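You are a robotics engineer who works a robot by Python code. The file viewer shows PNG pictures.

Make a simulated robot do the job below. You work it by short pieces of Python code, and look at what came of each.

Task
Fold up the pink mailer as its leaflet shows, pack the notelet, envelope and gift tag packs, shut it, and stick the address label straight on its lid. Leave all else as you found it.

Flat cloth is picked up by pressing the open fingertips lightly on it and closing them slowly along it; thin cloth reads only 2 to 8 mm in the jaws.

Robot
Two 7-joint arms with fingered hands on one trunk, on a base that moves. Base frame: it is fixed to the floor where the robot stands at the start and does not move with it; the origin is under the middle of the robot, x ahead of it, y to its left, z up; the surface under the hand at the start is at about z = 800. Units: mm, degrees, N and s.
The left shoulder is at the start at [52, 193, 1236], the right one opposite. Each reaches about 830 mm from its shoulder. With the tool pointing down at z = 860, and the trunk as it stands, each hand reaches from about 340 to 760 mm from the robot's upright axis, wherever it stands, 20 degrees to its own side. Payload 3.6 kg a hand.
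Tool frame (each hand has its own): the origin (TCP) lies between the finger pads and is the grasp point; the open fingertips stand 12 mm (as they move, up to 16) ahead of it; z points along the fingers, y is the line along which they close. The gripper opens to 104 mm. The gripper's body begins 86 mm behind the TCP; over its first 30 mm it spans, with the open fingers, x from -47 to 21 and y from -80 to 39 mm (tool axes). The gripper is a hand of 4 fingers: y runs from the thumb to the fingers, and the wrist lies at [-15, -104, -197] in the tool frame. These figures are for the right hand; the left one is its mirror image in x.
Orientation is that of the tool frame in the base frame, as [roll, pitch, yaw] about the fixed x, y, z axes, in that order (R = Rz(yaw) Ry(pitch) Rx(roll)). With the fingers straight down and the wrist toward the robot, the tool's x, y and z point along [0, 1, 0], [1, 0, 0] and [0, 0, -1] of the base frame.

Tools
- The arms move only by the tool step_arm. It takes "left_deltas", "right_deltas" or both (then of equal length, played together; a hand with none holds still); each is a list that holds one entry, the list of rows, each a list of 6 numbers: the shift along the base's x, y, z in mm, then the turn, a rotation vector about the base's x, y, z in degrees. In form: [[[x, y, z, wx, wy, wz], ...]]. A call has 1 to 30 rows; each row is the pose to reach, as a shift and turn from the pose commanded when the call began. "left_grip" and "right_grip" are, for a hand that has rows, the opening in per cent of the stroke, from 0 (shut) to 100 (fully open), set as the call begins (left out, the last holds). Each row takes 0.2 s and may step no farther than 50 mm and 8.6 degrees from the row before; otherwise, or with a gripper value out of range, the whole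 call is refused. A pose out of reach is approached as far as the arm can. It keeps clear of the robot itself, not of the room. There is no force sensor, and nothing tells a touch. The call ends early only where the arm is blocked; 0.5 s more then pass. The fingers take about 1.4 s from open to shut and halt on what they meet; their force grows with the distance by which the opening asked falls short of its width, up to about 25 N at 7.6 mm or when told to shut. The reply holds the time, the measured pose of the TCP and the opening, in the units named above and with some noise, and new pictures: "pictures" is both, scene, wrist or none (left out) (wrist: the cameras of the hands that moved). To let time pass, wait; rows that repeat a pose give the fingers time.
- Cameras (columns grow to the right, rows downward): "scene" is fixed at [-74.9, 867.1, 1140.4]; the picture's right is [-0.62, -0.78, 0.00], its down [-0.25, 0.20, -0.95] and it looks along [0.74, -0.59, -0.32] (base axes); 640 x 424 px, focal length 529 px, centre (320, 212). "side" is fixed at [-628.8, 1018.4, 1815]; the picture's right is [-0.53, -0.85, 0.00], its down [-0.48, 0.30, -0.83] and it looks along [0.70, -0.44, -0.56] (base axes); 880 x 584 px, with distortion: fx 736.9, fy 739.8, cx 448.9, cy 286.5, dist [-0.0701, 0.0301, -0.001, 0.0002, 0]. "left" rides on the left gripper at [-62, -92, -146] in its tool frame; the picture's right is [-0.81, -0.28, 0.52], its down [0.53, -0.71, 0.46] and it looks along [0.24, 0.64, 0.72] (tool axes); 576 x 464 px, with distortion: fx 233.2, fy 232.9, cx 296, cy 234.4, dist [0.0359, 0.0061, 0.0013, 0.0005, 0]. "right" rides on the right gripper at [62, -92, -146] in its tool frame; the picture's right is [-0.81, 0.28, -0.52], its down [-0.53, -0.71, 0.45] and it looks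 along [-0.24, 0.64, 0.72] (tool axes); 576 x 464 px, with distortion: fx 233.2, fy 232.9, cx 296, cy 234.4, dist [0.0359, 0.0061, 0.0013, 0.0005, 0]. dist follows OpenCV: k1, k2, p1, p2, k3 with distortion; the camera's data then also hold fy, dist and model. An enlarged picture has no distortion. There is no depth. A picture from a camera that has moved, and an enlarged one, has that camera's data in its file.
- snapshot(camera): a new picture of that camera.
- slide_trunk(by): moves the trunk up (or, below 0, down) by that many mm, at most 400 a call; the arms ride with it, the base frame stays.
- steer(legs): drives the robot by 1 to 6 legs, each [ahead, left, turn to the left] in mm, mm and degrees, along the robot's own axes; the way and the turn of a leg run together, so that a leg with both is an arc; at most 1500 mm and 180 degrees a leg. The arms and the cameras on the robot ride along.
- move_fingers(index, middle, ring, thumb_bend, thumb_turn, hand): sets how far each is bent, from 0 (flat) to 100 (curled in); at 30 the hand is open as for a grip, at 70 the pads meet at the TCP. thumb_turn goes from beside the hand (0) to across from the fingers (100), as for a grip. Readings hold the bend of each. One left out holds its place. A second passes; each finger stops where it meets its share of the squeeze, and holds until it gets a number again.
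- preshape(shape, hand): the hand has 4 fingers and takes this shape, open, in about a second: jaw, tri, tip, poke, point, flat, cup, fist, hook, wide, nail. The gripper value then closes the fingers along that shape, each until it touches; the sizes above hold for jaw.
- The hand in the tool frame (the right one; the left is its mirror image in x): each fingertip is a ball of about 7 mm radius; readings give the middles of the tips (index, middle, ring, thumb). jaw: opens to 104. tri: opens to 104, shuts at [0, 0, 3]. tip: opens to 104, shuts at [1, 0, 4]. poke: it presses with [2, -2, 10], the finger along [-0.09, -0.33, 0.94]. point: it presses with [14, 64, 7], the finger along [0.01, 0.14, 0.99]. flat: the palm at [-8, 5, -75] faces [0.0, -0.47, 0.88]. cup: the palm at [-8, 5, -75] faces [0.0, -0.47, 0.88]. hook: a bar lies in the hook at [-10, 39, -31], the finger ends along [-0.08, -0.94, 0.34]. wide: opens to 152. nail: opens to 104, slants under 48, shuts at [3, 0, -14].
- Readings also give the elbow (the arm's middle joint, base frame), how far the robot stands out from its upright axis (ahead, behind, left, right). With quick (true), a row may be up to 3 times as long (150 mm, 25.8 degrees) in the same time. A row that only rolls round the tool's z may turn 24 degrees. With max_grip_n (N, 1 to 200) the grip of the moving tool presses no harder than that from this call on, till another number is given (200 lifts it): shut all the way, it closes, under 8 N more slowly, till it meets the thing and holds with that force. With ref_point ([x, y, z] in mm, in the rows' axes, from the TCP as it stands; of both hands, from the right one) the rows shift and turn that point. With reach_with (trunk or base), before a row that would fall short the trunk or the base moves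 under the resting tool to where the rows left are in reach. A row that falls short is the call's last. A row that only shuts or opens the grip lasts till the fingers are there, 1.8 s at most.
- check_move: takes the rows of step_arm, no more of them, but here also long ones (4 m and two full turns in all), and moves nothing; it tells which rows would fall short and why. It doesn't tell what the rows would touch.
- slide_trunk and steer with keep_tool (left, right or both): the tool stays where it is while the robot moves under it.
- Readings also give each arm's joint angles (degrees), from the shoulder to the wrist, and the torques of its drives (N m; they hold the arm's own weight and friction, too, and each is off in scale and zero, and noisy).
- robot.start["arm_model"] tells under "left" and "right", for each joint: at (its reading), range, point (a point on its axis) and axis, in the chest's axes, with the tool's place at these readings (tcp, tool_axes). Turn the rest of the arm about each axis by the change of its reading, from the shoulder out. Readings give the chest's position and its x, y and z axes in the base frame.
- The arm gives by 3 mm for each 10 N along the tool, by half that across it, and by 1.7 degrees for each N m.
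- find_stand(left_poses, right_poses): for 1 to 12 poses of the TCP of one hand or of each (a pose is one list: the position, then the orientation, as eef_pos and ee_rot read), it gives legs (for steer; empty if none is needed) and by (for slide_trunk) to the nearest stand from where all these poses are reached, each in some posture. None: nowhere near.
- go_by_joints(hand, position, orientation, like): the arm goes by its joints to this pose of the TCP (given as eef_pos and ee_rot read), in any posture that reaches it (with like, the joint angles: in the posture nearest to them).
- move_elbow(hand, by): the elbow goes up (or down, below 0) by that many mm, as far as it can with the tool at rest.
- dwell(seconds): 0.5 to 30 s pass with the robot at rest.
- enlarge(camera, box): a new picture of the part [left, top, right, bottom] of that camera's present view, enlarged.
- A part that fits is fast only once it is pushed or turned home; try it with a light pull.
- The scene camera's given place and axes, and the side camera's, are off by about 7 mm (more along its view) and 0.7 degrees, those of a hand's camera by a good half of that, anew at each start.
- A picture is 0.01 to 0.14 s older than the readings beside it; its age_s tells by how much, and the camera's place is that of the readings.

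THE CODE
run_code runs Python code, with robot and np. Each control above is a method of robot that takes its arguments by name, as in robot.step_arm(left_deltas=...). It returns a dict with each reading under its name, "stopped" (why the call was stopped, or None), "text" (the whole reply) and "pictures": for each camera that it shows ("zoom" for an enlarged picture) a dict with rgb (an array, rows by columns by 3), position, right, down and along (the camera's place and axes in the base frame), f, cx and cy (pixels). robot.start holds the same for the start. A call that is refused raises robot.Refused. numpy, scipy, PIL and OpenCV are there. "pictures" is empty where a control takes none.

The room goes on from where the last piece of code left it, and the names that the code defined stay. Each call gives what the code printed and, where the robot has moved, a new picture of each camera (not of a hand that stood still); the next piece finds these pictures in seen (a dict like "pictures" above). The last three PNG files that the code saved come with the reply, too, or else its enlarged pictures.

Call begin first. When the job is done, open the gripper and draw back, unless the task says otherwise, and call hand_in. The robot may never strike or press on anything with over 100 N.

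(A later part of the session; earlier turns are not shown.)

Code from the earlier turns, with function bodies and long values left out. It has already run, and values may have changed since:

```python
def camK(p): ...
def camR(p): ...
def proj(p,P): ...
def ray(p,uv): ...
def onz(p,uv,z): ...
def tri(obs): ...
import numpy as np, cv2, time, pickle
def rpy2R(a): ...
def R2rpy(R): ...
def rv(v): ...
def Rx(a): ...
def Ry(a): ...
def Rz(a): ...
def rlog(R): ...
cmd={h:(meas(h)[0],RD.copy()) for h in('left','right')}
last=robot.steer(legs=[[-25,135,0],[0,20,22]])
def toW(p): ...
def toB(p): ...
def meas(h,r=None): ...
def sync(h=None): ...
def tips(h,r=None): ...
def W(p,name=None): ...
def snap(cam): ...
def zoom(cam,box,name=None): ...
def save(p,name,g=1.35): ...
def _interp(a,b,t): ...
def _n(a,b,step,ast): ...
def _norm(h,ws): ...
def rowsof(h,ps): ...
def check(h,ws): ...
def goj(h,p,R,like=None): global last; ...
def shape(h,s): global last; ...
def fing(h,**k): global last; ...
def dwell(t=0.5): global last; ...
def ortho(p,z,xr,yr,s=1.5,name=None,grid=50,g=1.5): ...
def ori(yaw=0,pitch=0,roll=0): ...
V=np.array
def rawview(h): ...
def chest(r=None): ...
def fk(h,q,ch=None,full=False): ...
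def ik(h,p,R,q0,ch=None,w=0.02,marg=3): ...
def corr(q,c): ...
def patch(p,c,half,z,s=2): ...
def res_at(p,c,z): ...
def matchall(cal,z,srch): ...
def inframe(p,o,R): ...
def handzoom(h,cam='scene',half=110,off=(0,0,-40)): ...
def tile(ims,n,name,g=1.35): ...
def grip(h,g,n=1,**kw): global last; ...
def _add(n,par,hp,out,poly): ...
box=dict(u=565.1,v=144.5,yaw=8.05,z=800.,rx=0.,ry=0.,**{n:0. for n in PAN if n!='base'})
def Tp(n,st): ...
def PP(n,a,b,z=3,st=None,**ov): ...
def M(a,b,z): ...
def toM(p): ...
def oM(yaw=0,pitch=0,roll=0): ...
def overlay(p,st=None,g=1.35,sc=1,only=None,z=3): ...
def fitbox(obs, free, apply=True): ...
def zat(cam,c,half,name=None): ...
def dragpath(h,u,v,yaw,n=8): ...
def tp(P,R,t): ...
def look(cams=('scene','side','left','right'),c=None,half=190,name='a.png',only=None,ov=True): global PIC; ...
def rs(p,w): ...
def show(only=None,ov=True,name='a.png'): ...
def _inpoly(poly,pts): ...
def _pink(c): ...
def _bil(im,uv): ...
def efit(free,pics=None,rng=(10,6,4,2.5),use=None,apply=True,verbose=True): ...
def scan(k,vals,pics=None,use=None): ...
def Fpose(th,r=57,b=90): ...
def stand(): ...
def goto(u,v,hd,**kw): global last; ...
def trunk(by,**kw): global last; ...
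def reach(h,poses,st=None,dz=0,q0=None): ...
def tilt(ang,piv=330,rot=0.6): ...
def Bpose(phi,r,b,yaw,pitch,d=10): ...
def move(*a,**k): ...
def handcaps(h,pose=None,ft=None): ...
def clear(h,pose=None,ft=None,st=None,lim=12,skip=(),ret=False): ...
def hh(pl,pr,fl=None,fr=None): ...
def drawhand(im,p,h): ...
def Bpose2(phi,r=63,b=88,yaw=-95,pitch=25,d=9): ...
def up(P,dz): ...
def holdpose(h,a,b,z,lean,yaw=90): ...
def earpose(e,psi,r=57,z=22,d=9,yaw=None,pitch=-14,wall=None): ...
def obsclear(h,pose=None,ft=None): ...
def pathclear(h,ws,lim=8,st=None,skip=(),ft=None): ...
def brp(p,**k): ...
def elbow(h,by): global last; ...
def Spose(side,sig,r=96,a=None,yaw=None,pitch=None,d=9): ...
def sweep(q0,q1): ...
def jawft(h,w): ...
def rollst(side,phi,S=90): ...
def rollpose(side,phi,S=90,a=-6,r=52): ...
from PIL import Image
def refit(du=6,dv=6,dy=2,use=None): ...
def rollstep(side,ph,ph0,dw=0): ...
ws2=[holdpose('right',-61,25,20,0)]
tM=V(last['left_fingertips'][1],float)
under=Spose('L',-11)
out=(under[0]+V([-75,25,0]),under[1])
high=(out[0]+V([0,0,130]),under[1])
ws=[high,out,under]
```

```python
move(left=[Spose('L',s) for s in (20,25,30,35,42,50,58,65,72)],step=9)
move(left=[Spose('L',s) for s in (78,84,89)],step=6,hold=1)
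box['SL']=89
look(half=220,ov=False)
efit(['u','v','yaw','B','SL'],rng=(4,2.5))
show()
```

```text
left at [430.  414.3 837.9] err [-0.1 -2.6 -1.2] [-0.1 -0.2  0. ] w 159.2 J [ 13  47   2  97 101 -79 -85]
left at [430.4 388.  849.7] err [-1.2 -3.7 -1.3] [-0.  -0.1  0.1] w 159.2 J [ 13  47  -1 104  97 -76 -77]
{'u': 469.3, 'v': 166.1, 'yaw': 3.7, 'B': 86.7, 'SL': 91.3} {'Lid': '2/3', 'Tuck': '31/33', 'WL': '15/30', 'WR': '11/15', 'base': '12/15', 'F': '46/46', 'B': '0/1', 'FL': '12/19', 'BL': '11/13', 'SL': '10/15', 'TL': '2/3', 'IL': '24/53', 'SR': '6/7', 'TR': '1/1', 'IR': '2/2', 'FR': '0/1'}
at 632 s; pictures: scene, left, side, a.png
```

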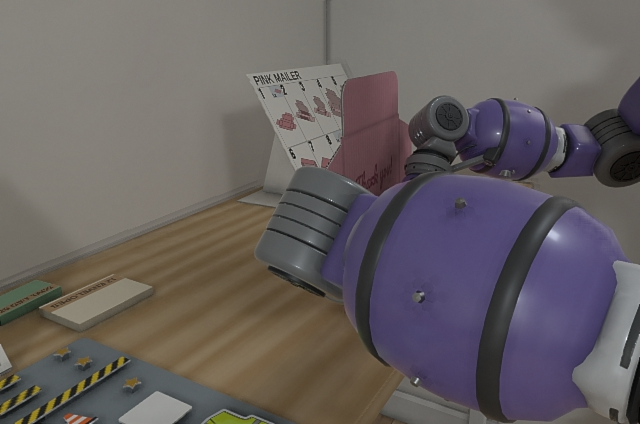

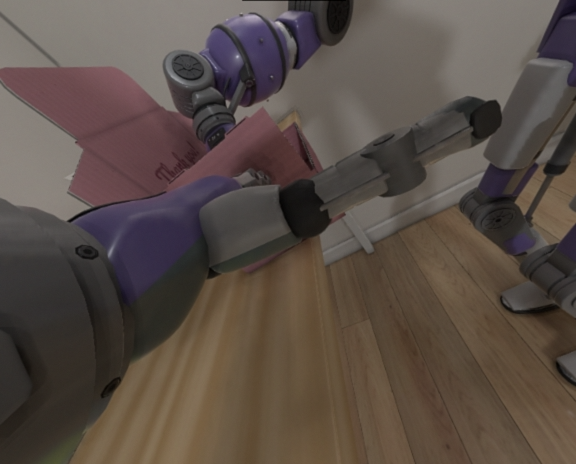

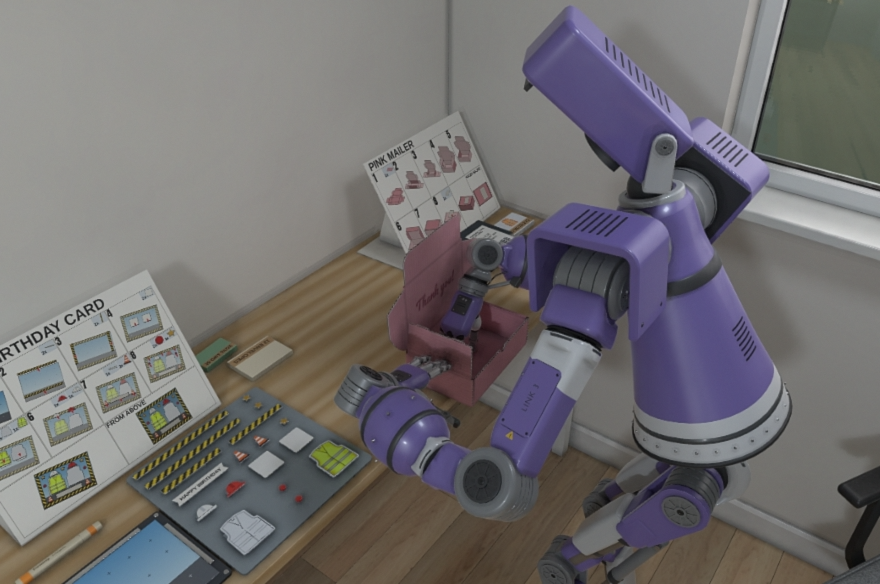

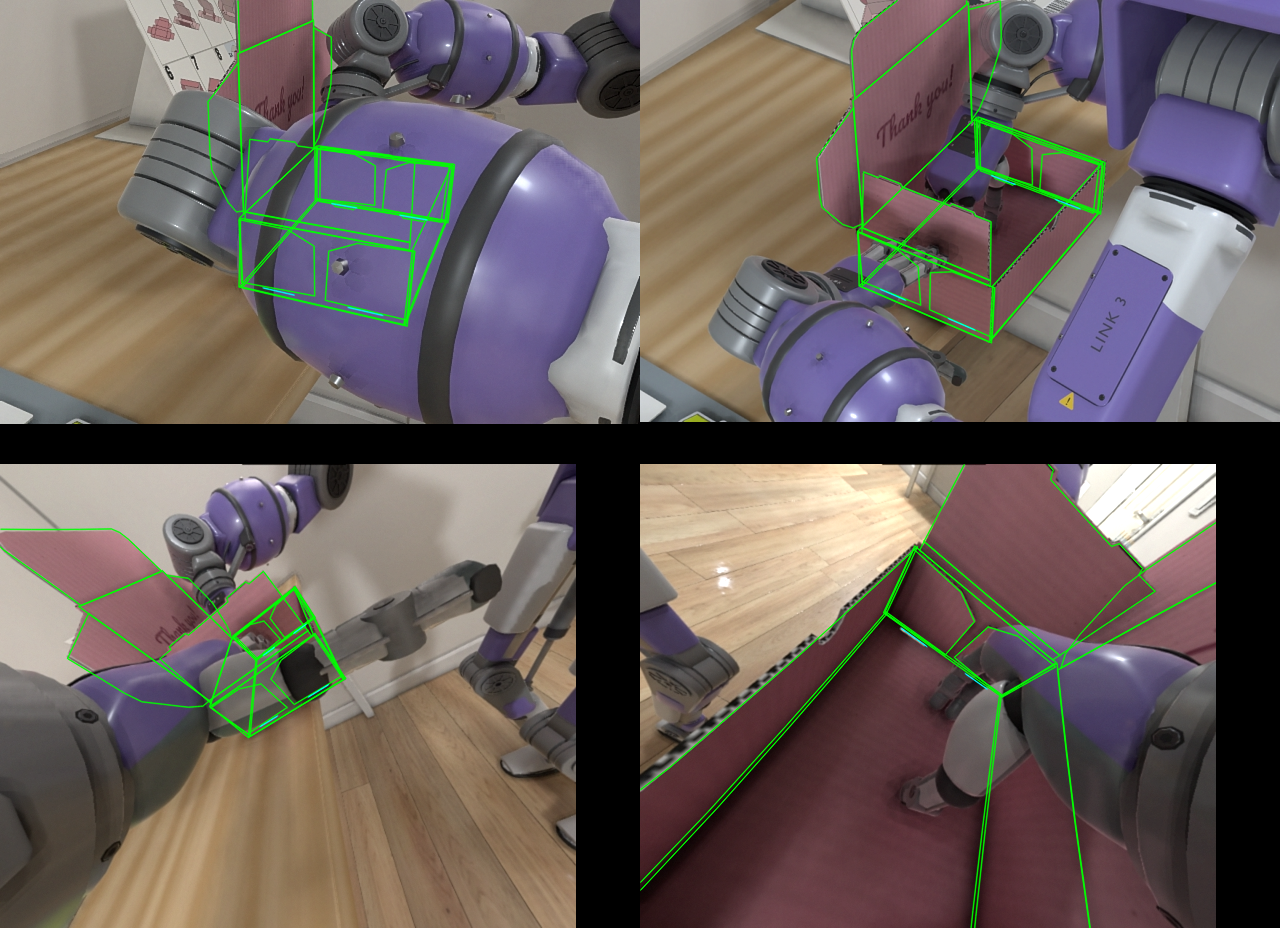

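```python
move(left=[Spose('L',s) for s in (80,70,60)],step=12)
p,R=cmd['left']
move(left=[(p+Rz(box['yaw'])@V([0,35,20]),R),(p+Rz(box['yaw'])@V([0,50,90]),R)],step=20)
box['SL']=64
shape('left','jaw'); grip('left',56,2)
move(right=[holdpose('right',8,10,20,0),holdpose('right',8,-58,20,0),holdpose('right',8,-58,3.5,0)],step=15)
look(half=220,ov=False)
efit(['u','v','yaw','B','SL'],rng=(6,4,2.5))
show()
print(toM(tips('left')).round(0), toM(tips('right')).round(0))
```

```text
left at [430.6 431.6 827.9] err [ 1.1 -1.2  1.8] [-0.2 -0.3  0.1] w 159.2 J [ 13  46   2  92 104 -81 -90]
left at [429.4 483.2 917.9] err [3.2 0.5 1.8] [-0.1 -0.2  0.1] w 159.2 J [ 10  55  14  96 113 -88 -84]
left jaw [30.0, 29.0, 26.0, 28.0, 91.0] [[-6.0, 59.0, 3.0], [10.8, 59.6, 4.3], [28.6, 65.4, -1.4], [-8.8, -60.9, 1.1]]
left grip 56 w 57.6 [47.0, 48.0, 47.0, 48.0, 100.0] [[-5.8, 36.6, 3.7], [11.9, 35.1, 4.7], [26.4, 37.5, 0.2], [0.3, -37.0, 3.0]]
right at [482.2 110.6 813.8] err [1.2 1.9 6.8] [ 0.4 -0.2 -0.1] w 61.8 J [ 44  23 -35  96  64 -82 -59]
{'u': 469.4, 'v': 165.9, 'yaw': 3.6, 'B': 86.7, 'SL': 66.2} {'base': '13/19', 'F': '42/42', 'B': '1/3', 'Tuck': '21/28', 'FL': '10/21', 'SL': '6/12', 'IL': '8/10', 'WL': '23/39', 'SR': '19/23', 'TR': '2/3', 'IR': '5/6', 'WR': '39/42', 'Lid': '1/2', 'FR': '0/1', 'BL': '13/14'}
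[[-24. 283. 126.]
 [ -6. 285. 125.]
 [  9. 285. 130.]
 [-20. 353. 102.]] [[  3. -19.  11.]
 [ 20. -17.  10.]
 [ 37. -17.  15.]
 [  9. -97.  10.]]
at 640 s; pictures: scene, right, left, side, a.png
```

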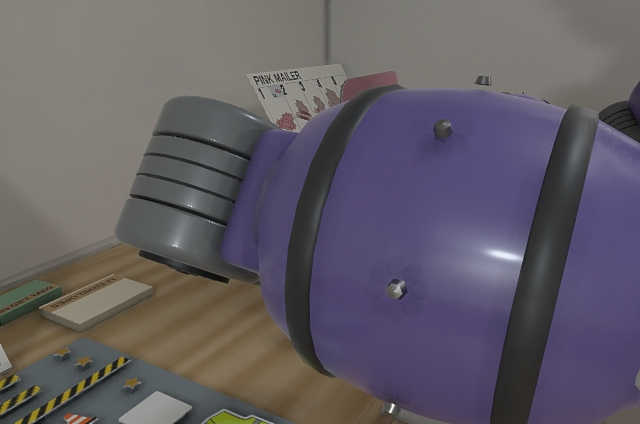

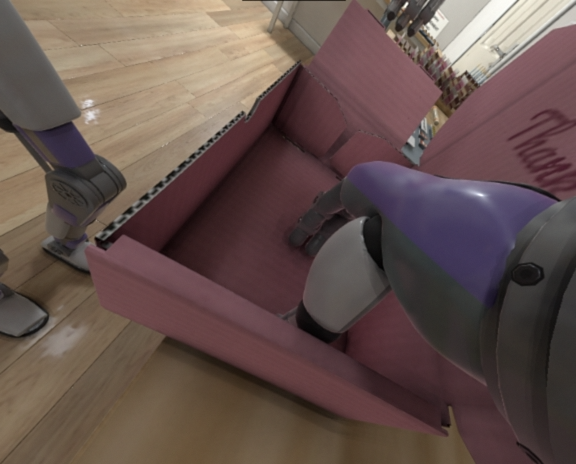

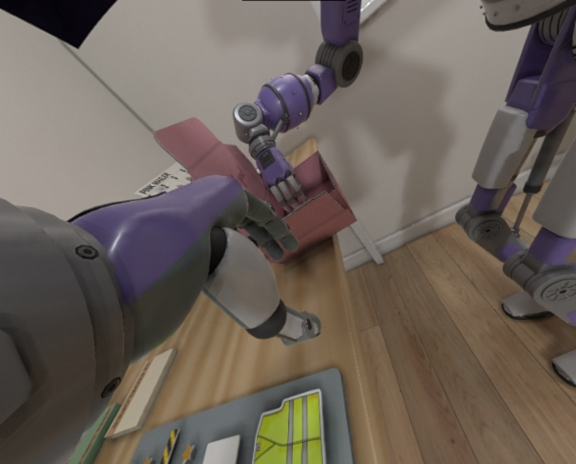

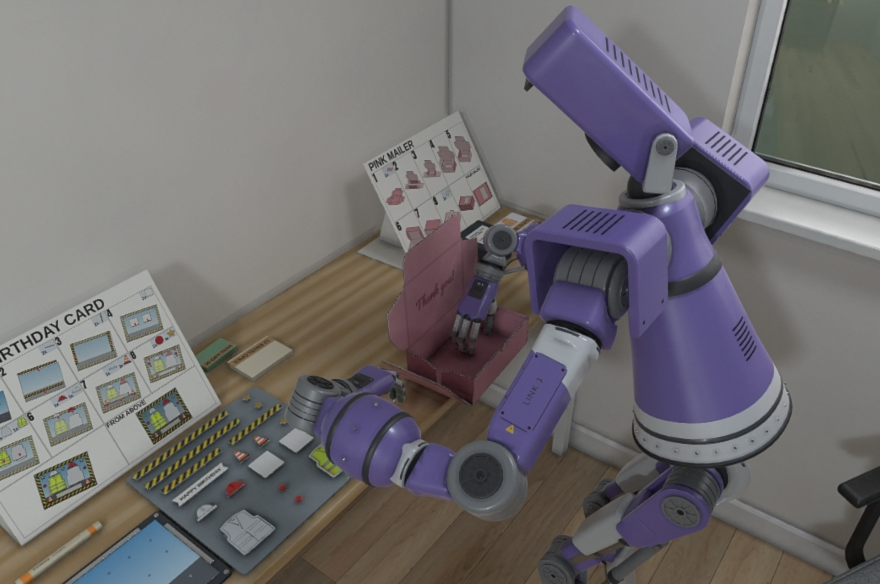

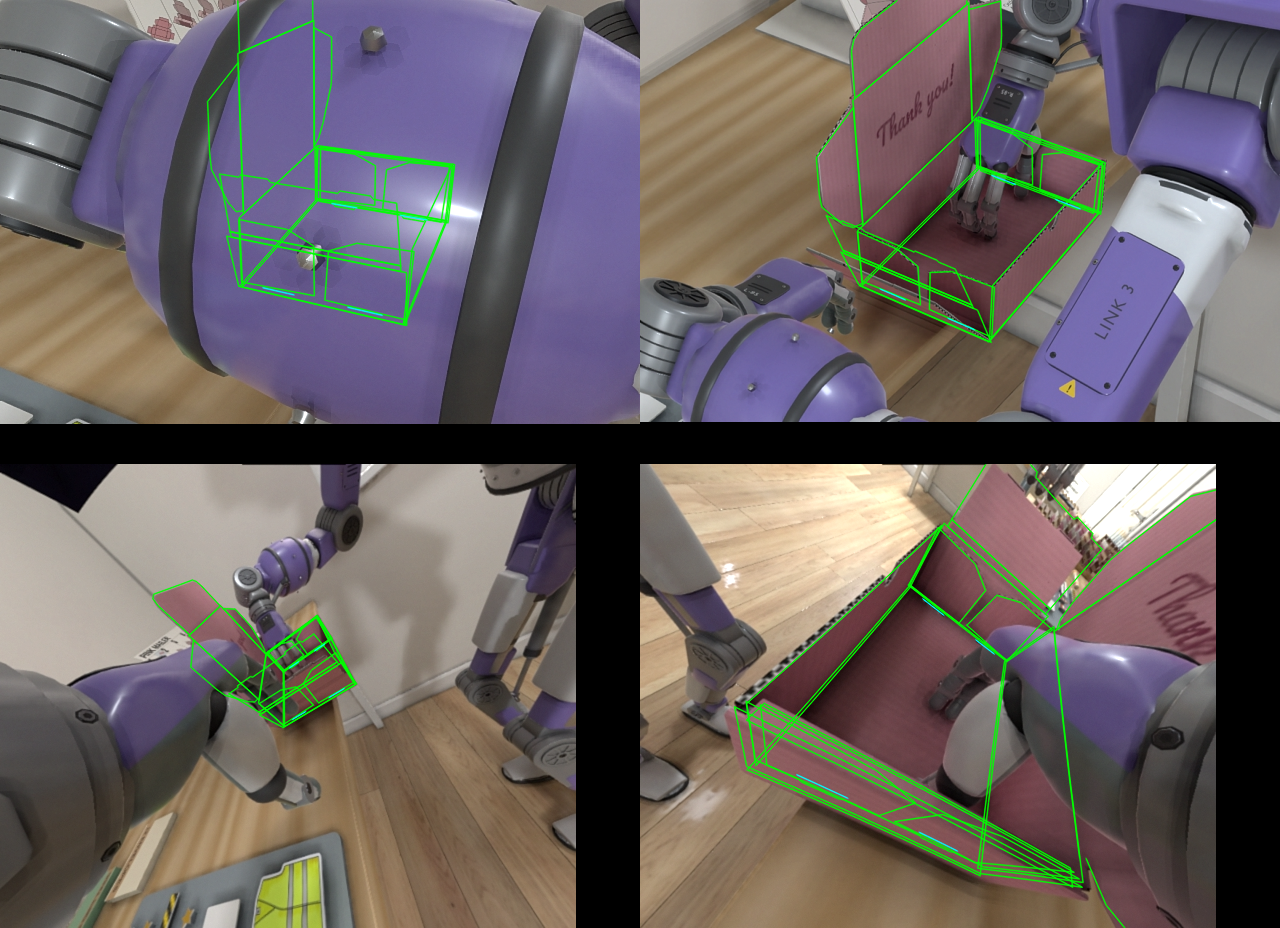

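```python
scan('SL',np.arange(40,70,3),use=['SL','IL'])
efit(['SL','IL'],rng=(4,2.5),use=['SL','IL'])
print(clear('right',lim=10))
show()
```

```text
SL [(20, 52.8), (18, 53.9), (16, 52.9), (14, 65.8)]
{'SL': 55.5, 'IL': -5.2} {'SL': '2/5', 'IL': '21/27'}
IR-t1:-2 IR-t2:-2 IR-t3:-1 base-t3:0 base-m3:0 base-i3:0 BR-t2:1 TR-t1:1 BR-t1:2 table-t3:3 table-m3:3 BR-t3:3 table-i3:4 base-r3:5 SR-t1:5 SR-t2:5 TR-t2:5 SR-t3:6 table-r3:8 FR-t2:8 FR-t1:8 FR-t3:9
at 640 s; pictures: a.png
```

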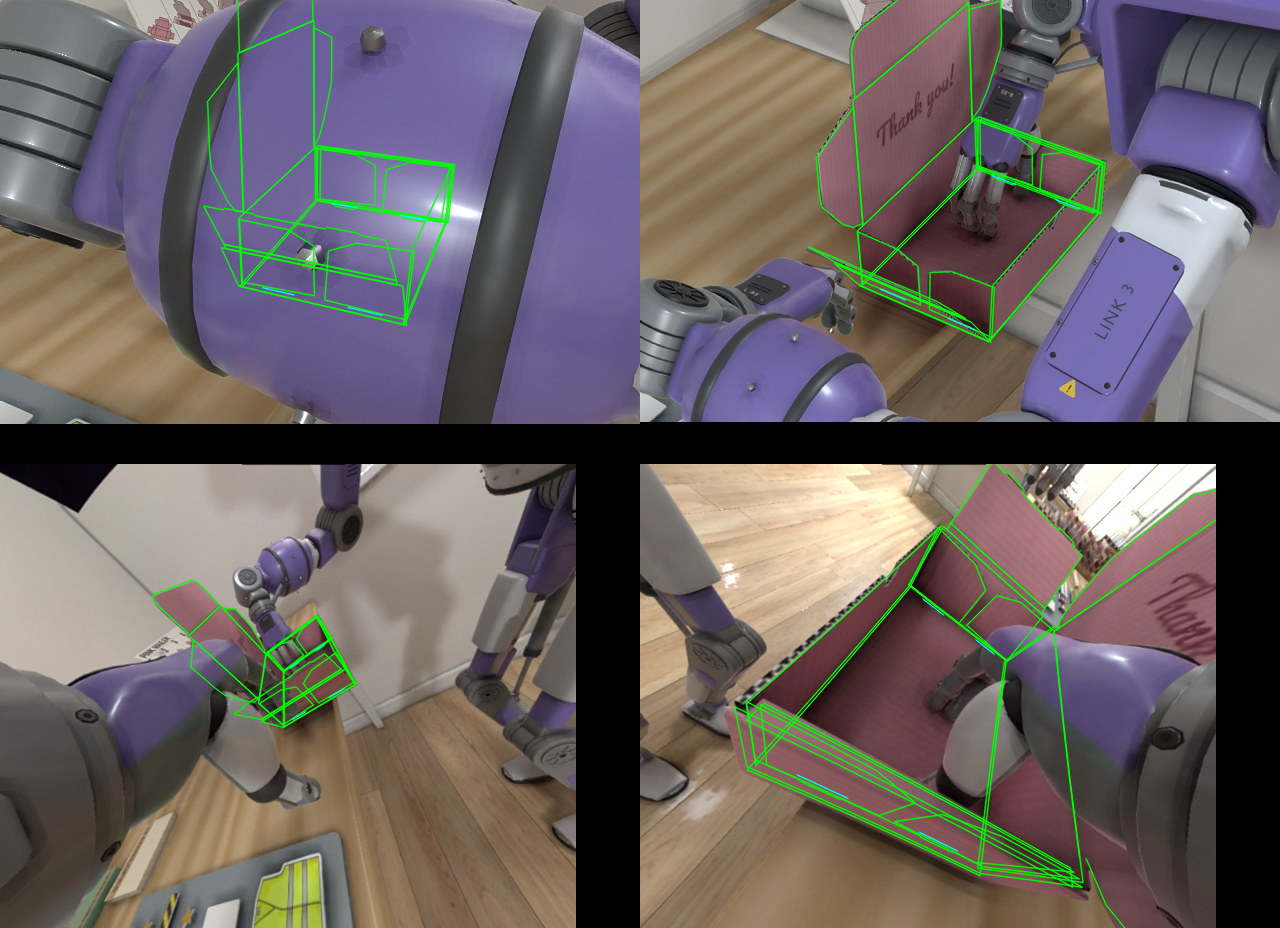

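```python
box.update(SL=53,IL=0)
move(right=[holdpose('right',8,-58,18,0),holdpose('right',8,-49,18,0),holdpose('right',8,-49,3.5,0)],step=10)
def rollpre(S):
    f=PP('IL',-6,248,-7.5,**rollst('L',0,S))
    return tp(f,oM(-90,np.interp(S,[42,75],[34,28])),[0,36,4])
ws=[tp(M(-6,250,85),oM(-90,32),[0,36,4]),rollpre(43)]
print(pathclear('left',ws,15))
for S in (43,53,60,70,80,88): print(S,clear('left',rollpre(S),st=dict(box,SL=max(S,53)),lim=10))
for ph in (50,90,120,150,180):
    P,w=rollpose('L',ph); print(ph,hh(P,meas('right'),jawft('left',w)))
print(check('left',ws+[rollpose('L',ph)[0] for ph in (0,50,90,120,150,180)]))
```

```text
right at [480.6 119.3 814.5] err [0.1 1.7 7.5] [ 0.4 -0.3  0. ] w 62.0 J [ 44  22 -36  96  63 -82 -58]
('IL-m2:6 IL-m1:10 IL-r2:11 IL-m3:11 IL-r3:13', {'disp': 525, 'label': 537})
43 IL-m2:6 IL-m1:10
53 IL-m3:-7 IL-r3:-7 IL-r2:-7 IL-m2:-7 IL-i2:-3 IL-i3:-2
60 IL-m2:-8 IL-m3:-8 IL-r3:-7 IL-r2:-6 IL-i2:-1 IL-i3:0
70 IL-m2:-8 IL-m3:-8 IL-r3:-5 IL-r2:-5 IL-i3:0 IL-i2:1
80 IL-m2:-6 IL-m3:-6 IL-r2:-2 IL-r3:-2 IL-i3:0 IL-i2:4
88 IL-m2:-4 IL-m3:-4 IL-i3:0 IL-r3:0 IL-r2:0 IL-i2:6
50 ('m2', 'palm', 77)
90 ('m2', 'palm', 47)
120 ('m2', 'm1', 33)
150 ('m1', 'm1', 35)
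180 ('m1', 'm1', 53)
every row is in reach
left fingertips at the last pose, as now bent (base frame): [[326.0, 397.0, 818.0], [342.0, 405.0, 818.0], [357.0, 411.0, 822.0], [300.0, 466.0, 821.0]]
at 642 s; pictures: scene, right, side
```

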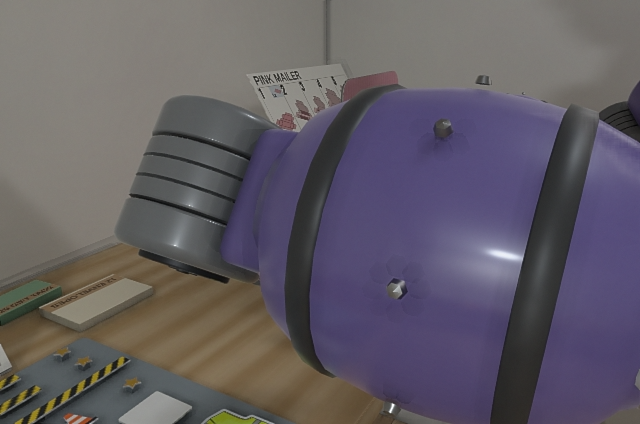

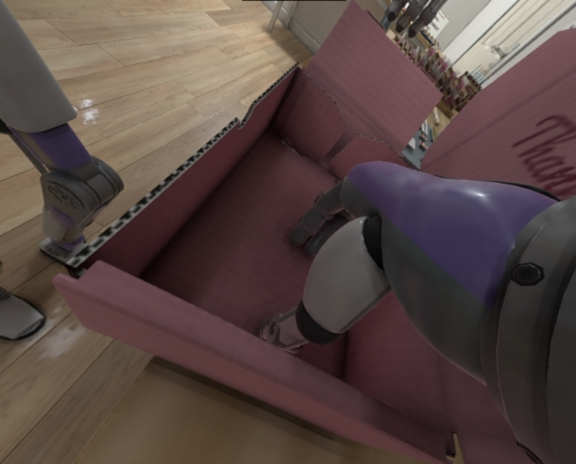

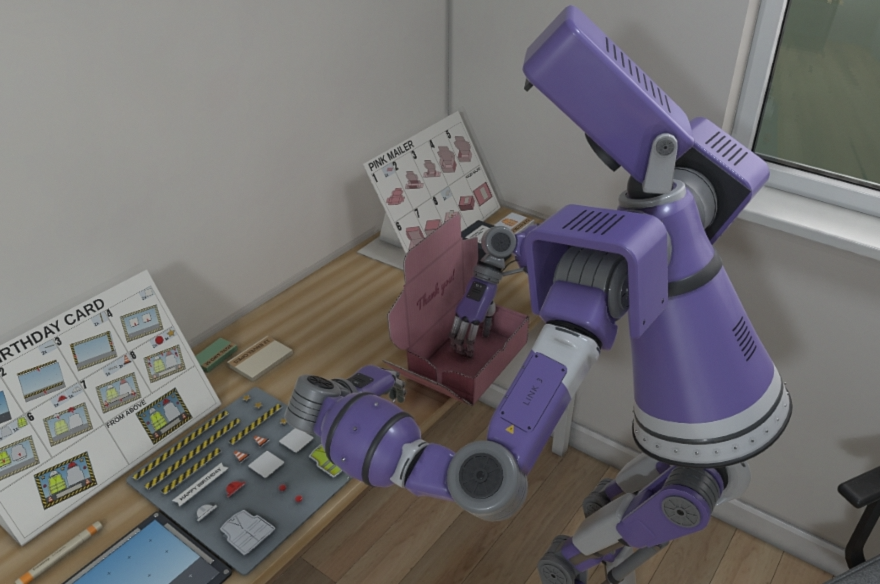

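```python
move(left=ws,step=18)
move(left=[rollpre(S) for S in (50,58,66,74,82,88)],step=8)
move(left=[rollpose('L',ph)[0] for ph in (0,10,20,30,40,50)],step=7,hold=1)
box.update(rollst('L',50))
look(half=220,ov=False)
efit(['u','v','yaw','B','SL','F','TL','IL'],rng=(4,2.5))
show()
```

```text
left at [446.5 416.6 865.5] err [-1.  -0.2 -0.3] [ 0.2 -0.4  0.1] w 58.2 J [ 20  43   3  84 114 -90 -94]
left at [453.4 329.6 916. ] err [ 0.6 -2.  -0.6] [-0.3 -0.   0.1] w 58.7 J [ 22  43  -3 105 106 -78 -73]
left at [454.7 281.8 906.7] err [-1.1 -0.  -0.5] [-0.  -0.1 -0.1] w 58.2 J [ 26  40 -11 110  96 -74 -64]
{'u': 469.7, 'v': 163.8, 'yaw': 3.7, 'B': 86.7, 'SL': 90.3, 'F': 89.4, 'TL': 49.4, 'IL': -2.3} {'B': '2/2', 'Lid': '2/3', 'Tuck': '24/29', 'BL': '15/18', 'SL': '43/44', 'TL': '4/4', 'IL': '45/56', 'WL': '28/39', 'WR': '13/20', 'base': '10/15', 'F': '42/42', 'FL': '18/26', 'SR': '5/9', 'TR': '2/3', 'IR': '8/8'}
at 651 s; pictures: scene, left, side, a.png
```

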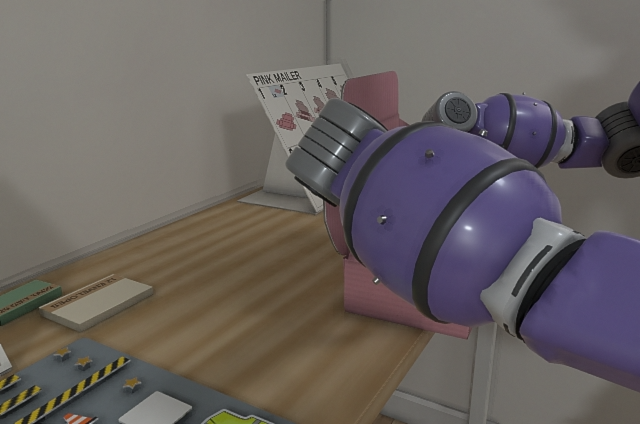

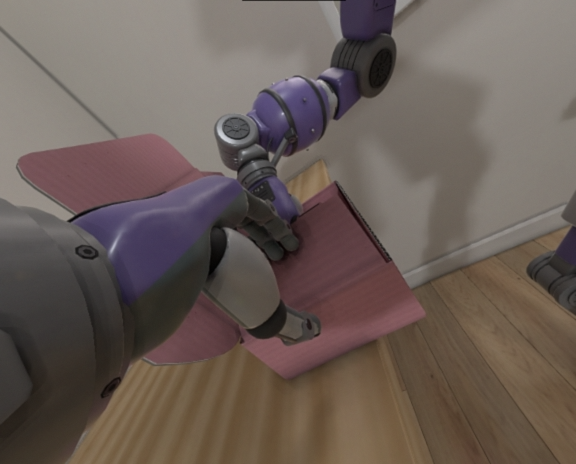

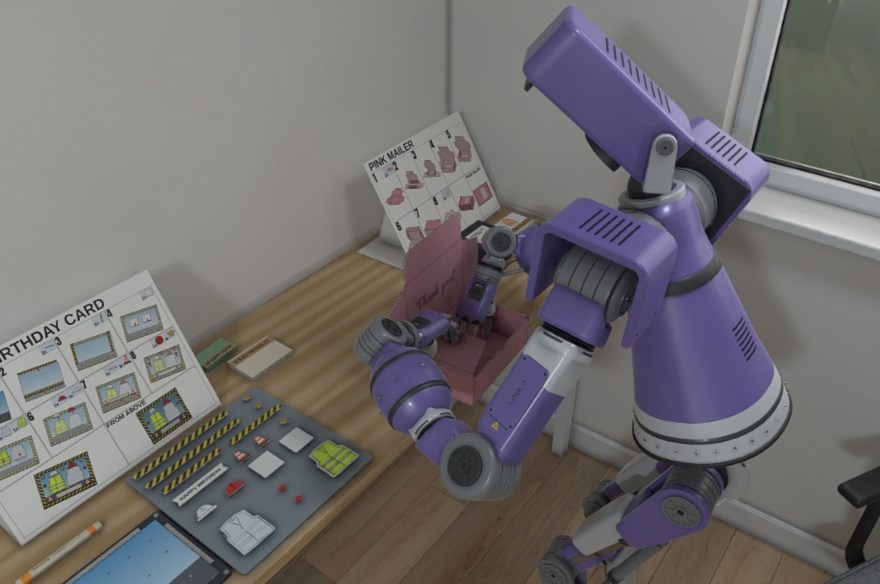

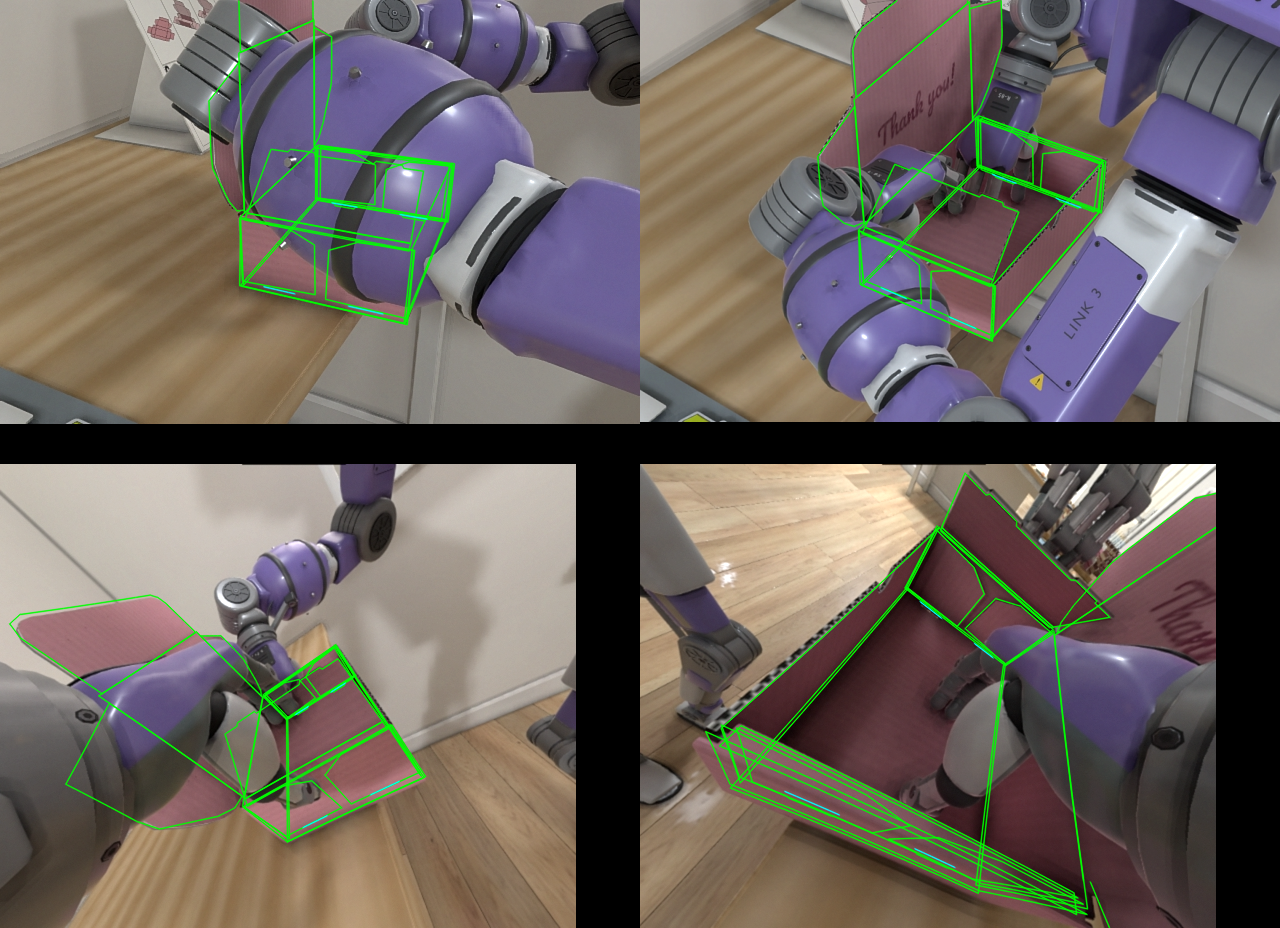

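```python
move(left=[rollpose('L',ph)[0] for ph in (60,70,80,90)],step=6,hold=1)
print(toM(tips('left')).round(0).tolist())
rollstep('L',107,90.1,-.5); rollstep('L',122,107,-.5)
look(half=220,ov=False)
efit(['u','v','yaw','B','SL','F','TL','IL'],rng=(4,2.5))
show()
```

```text
left at [458.2 259.6 877. ] err [ 0.9 -0.7  0.5] [-0.1 -0.3  0.1] w 58.6 J [ 28  38 -16 109  88 -72 -63]
[[-11.0, 60.0, 85.0], [6.0, 62.0, 86.0], [21.0, 61.0, 90.0], [-5.0, 130.0, 61.0]]
left at [459.3 255.8 865.5] err [ 1.8 -2.5  0.7] [-0.2 -0.3  0.1] w 53.7 J [ 31  38 -22 111  79 -73 -56]
107 [[-10.0, 59.0, 69.0], [6.0, 58.0, 69.0], [22.0, 58.0, 73.0], [-4.0, 126.0, 55.0]]
left at [460.2 259.3 856. ] err [ 2.7 -0.1  1. ] [-0.  -0.3 -0. ] w 45.4 J [ 34  38 -26 112  72 -76 -50]
122 [[-10.0, 67.0, 55.0], [8.0, 65.0, 56.0], [24.0, 70.0, 59.0], [-3.0, 126.0, 50.0]]
{'u': 468.9, 'v': 163.9, 'yaw': 3.6, 'B': 86.5, 'SL': 91.9, 'F': 89.8, 'TL': 85.5, 'IL': 34.4} {'B': '1/4', 'Tuck': '20/22', 'FL': '5/5', 'BL': '10/14', 'SL': '42/47', 'WL': '26/42', 'base': '11/12', 'F': '27/41', 'TL': '3/3', 'IL': '32/32', 'SR': '1/1', 'TR': '2/3', 'IR': '15/15', 'WR': '20/24', 'Lid': '0/1', 'FR': '1/1'}
at 656 s; pictures: scene, left, side, a.png
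```

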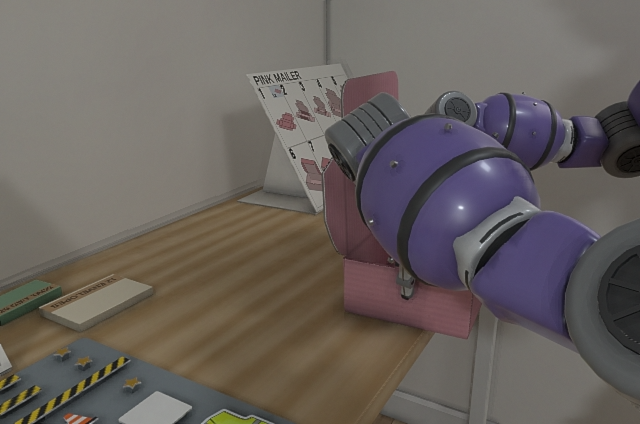

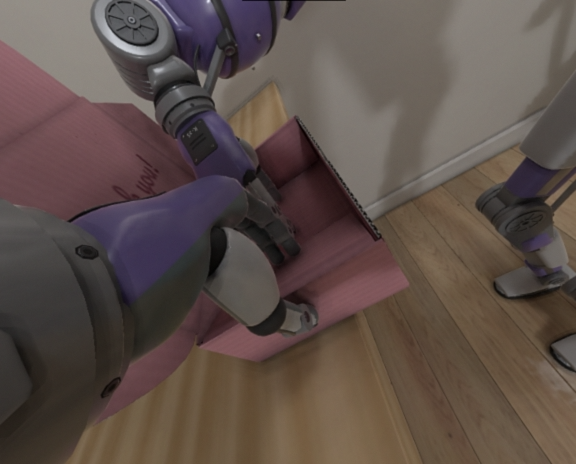

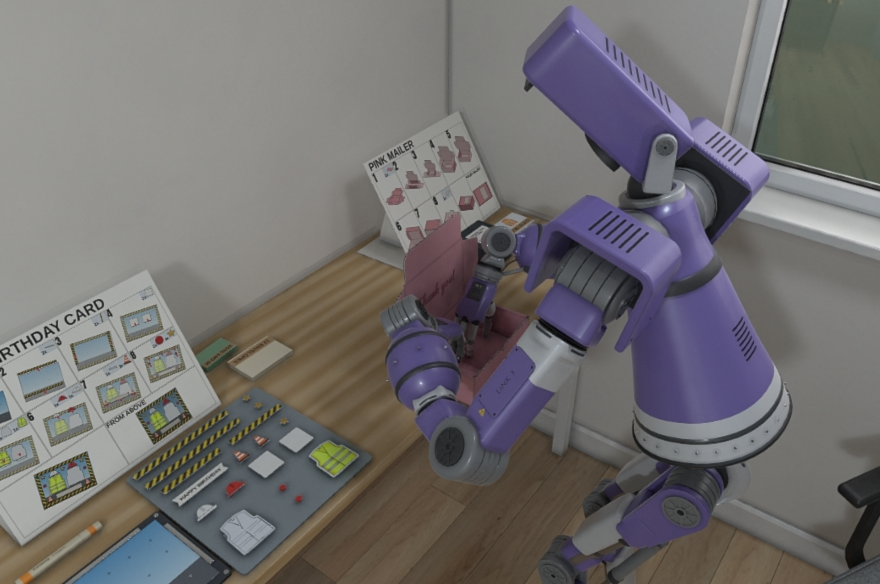

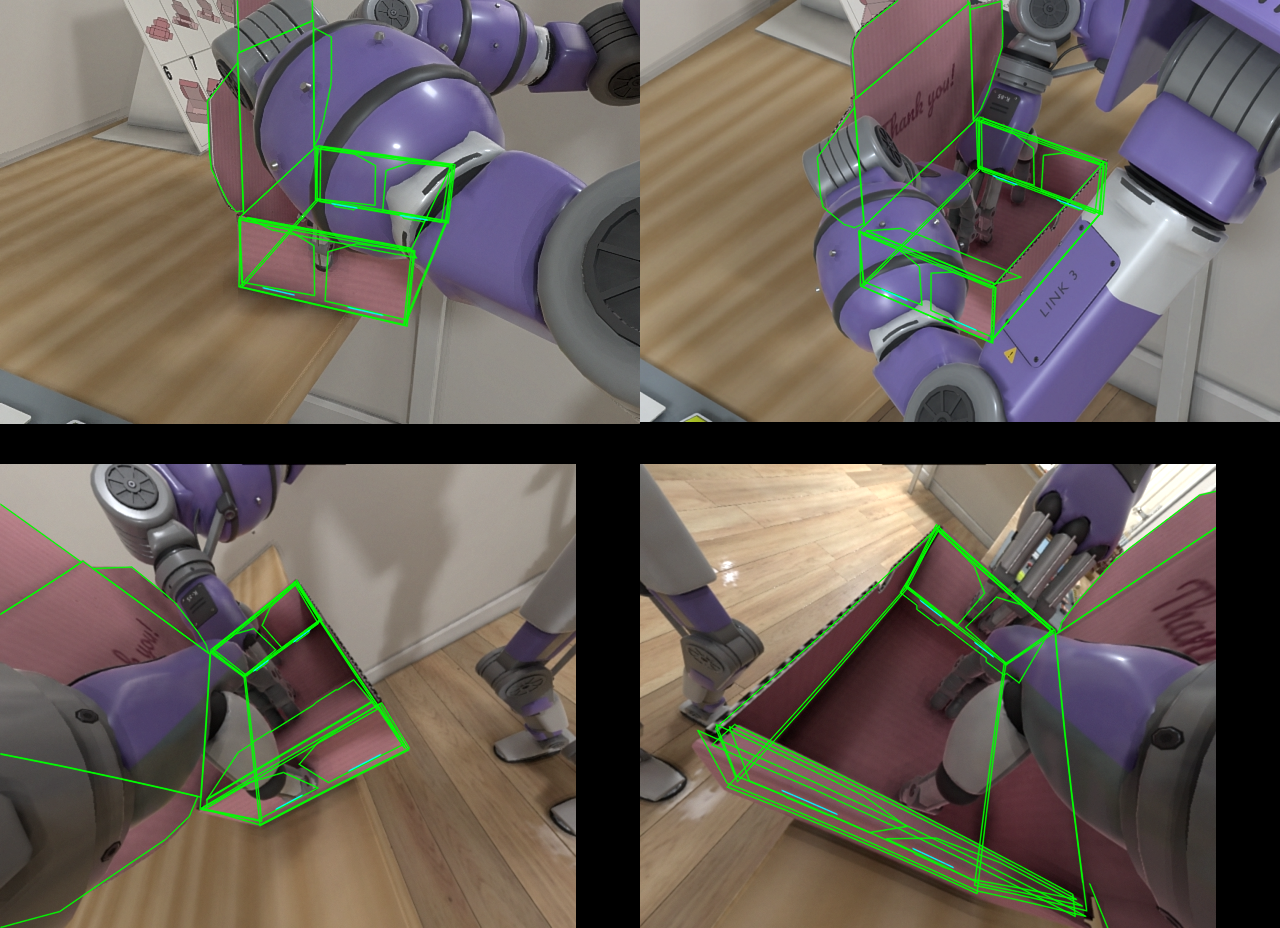

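```python
rollstep('L',137,122); rollstep('L',150,137); rollstep('L',160,150)
move(left=[tp(M(-6,110,30),oM(-90,3),[0,0,3.5])],step=4,ast=3,lg=16)
move(left=[tp(M(-6,113.5,30),oM(-90,6),[0,0,3.5])],step=4,ast=3,lg=0,hold=4)
print(toM(tips('left')).round(1).tolist())
z1=zat('right',M(-20,112,10),70); z2=zat('left',M(-30,112,30),90)
Image.fromarray(np.hstack([z1['rgb'][:460],z2['rgb'][:460]])).save('b.png')
```

```text
left at [457.6 260.  845.8] err [ 0.9 -2.6  1.7] [-0.3 -0.2  0. ] w 43.1 J [ 35  37 -28 112  69 -77 -49]
137 [[-12.0, 68.0, 43.0], [6.0, 68.0, 43.0], [22.0, 72.0, 47.0], [-5.0, 126.0, 42.0]]
left at [456.4 265.4 836. ] err [-0.1 -1.1  0.6] [-0.2 -0.5 -0.2] w 34.5 J [ 35  37 -29 111  68 -77 -49]
150 [[-13.0, 79.0, 32.0], [5.0, 78.0, 31.0], [21.0, 79.0, 36.0], [-6.0, 124.0, 34.0]]
left at [458.3 269.1 831.3] err [ 2.  -0.9  0.9] [-0.2 -0.2  0. ] w 26.8 J [ 36  37 -30 111  65 -78 -48]
160 [[-9.0, 87.0, 28.0], [7.0, 86.0, 27.0], [22.0, 86.0, 31.0], [-4.0, 125.0, 30.0]]
left at [457.  271.7 832.9] err [ 0.9 -1.8 -0.6] [ 0.  -0.3  0. ] w 20.2 J [ 33  38 -27 110  71 -74 -53]
left at [455.9 276.3 833.5] err [ 0.1 -0.9  0. ] [ 0.3 -0.1 -0.2] w 13.8 J [ 31  39 -25 109  75 -73 -56]
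[[-10.5, 99.3, 31.9], [5.1, 98.5, 32.9], [20.9, 98.4, 35.1], [-5.6, 125.1, 30.5]]
at 663 s; pictures: scene, left, side, b.png
```

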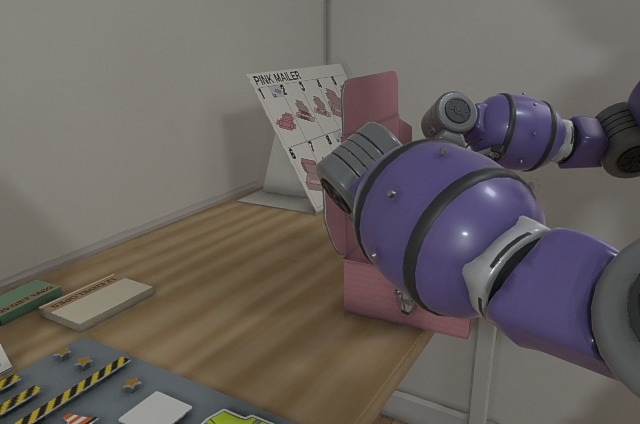

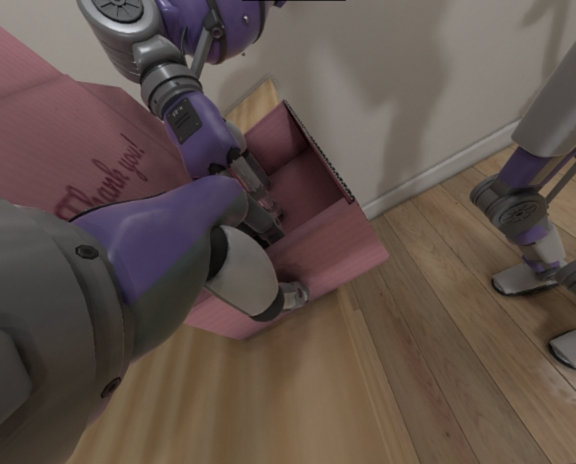

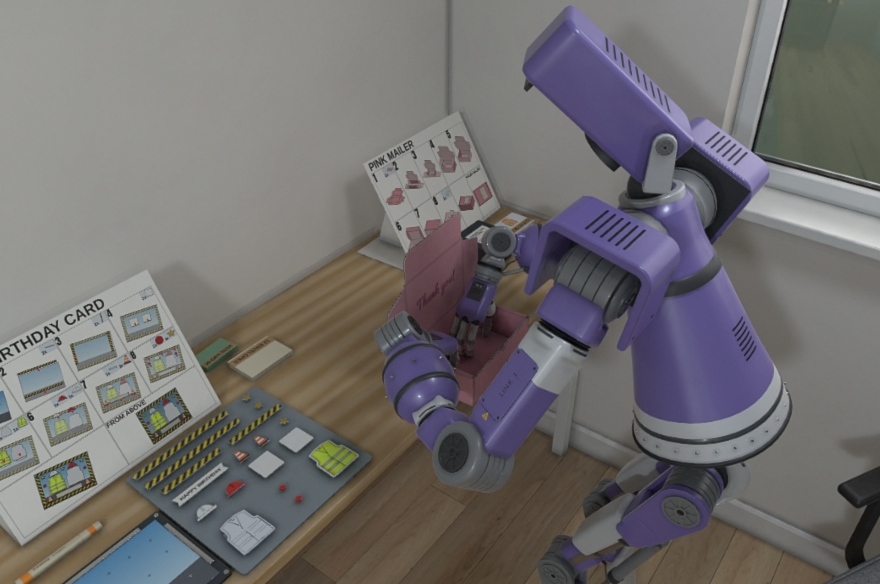

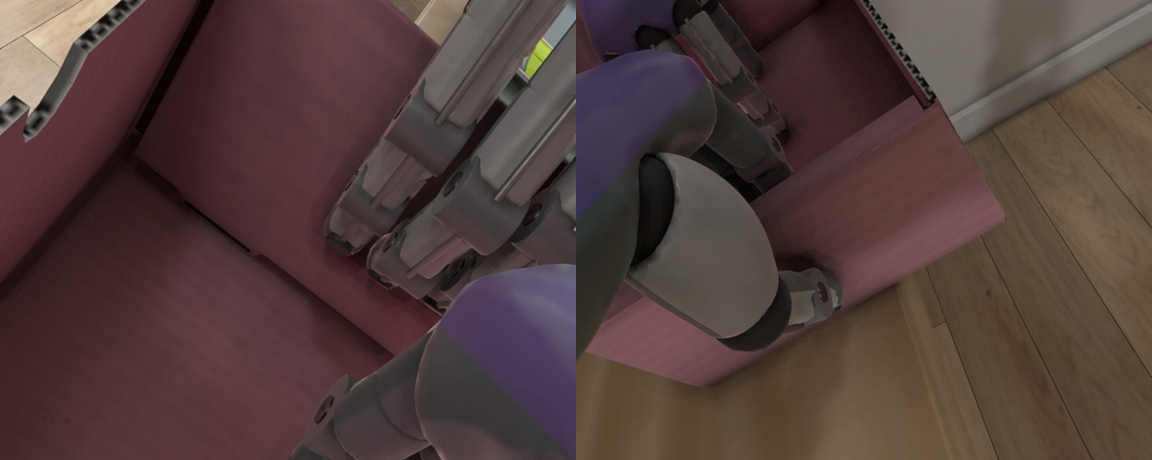

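```python
for z,pit,b in [(31.5,9,115),(32.5,13,116),(33,17,116)]:
    move(left=[tp(M(-6,b,z),oM(-90,pit),[0,0,3.5])],step=4,ast=3,hold=3)
    t=toM(tips('left')); print(t.round(1).tolist())
    if t[3,1]-t[0,1]<21: break
z1=zat('right',M(-20,112,10),70); z2=zat('left',M(-30,112,30),90)
Image.fromarray(np.hstack([z1['rgb'][:460],z2['rgb'][:460]])).save('b.png')
```

```text
left at [458.  277.7 834.3] err [ 2.3 -1.2 -0.7] [ 0.4 -0.2 -0.1] w 9.5 J [ 30  40 -23 108  78 -72 -60]
[[-7.6, 104.2, 33.4], [7.5, 104.2, 34.1], [24.9, 103.5, 36.0], [-3.5, 122.6, 30.6]]
at 664 s; pictures: scene, left, side, b.png
```

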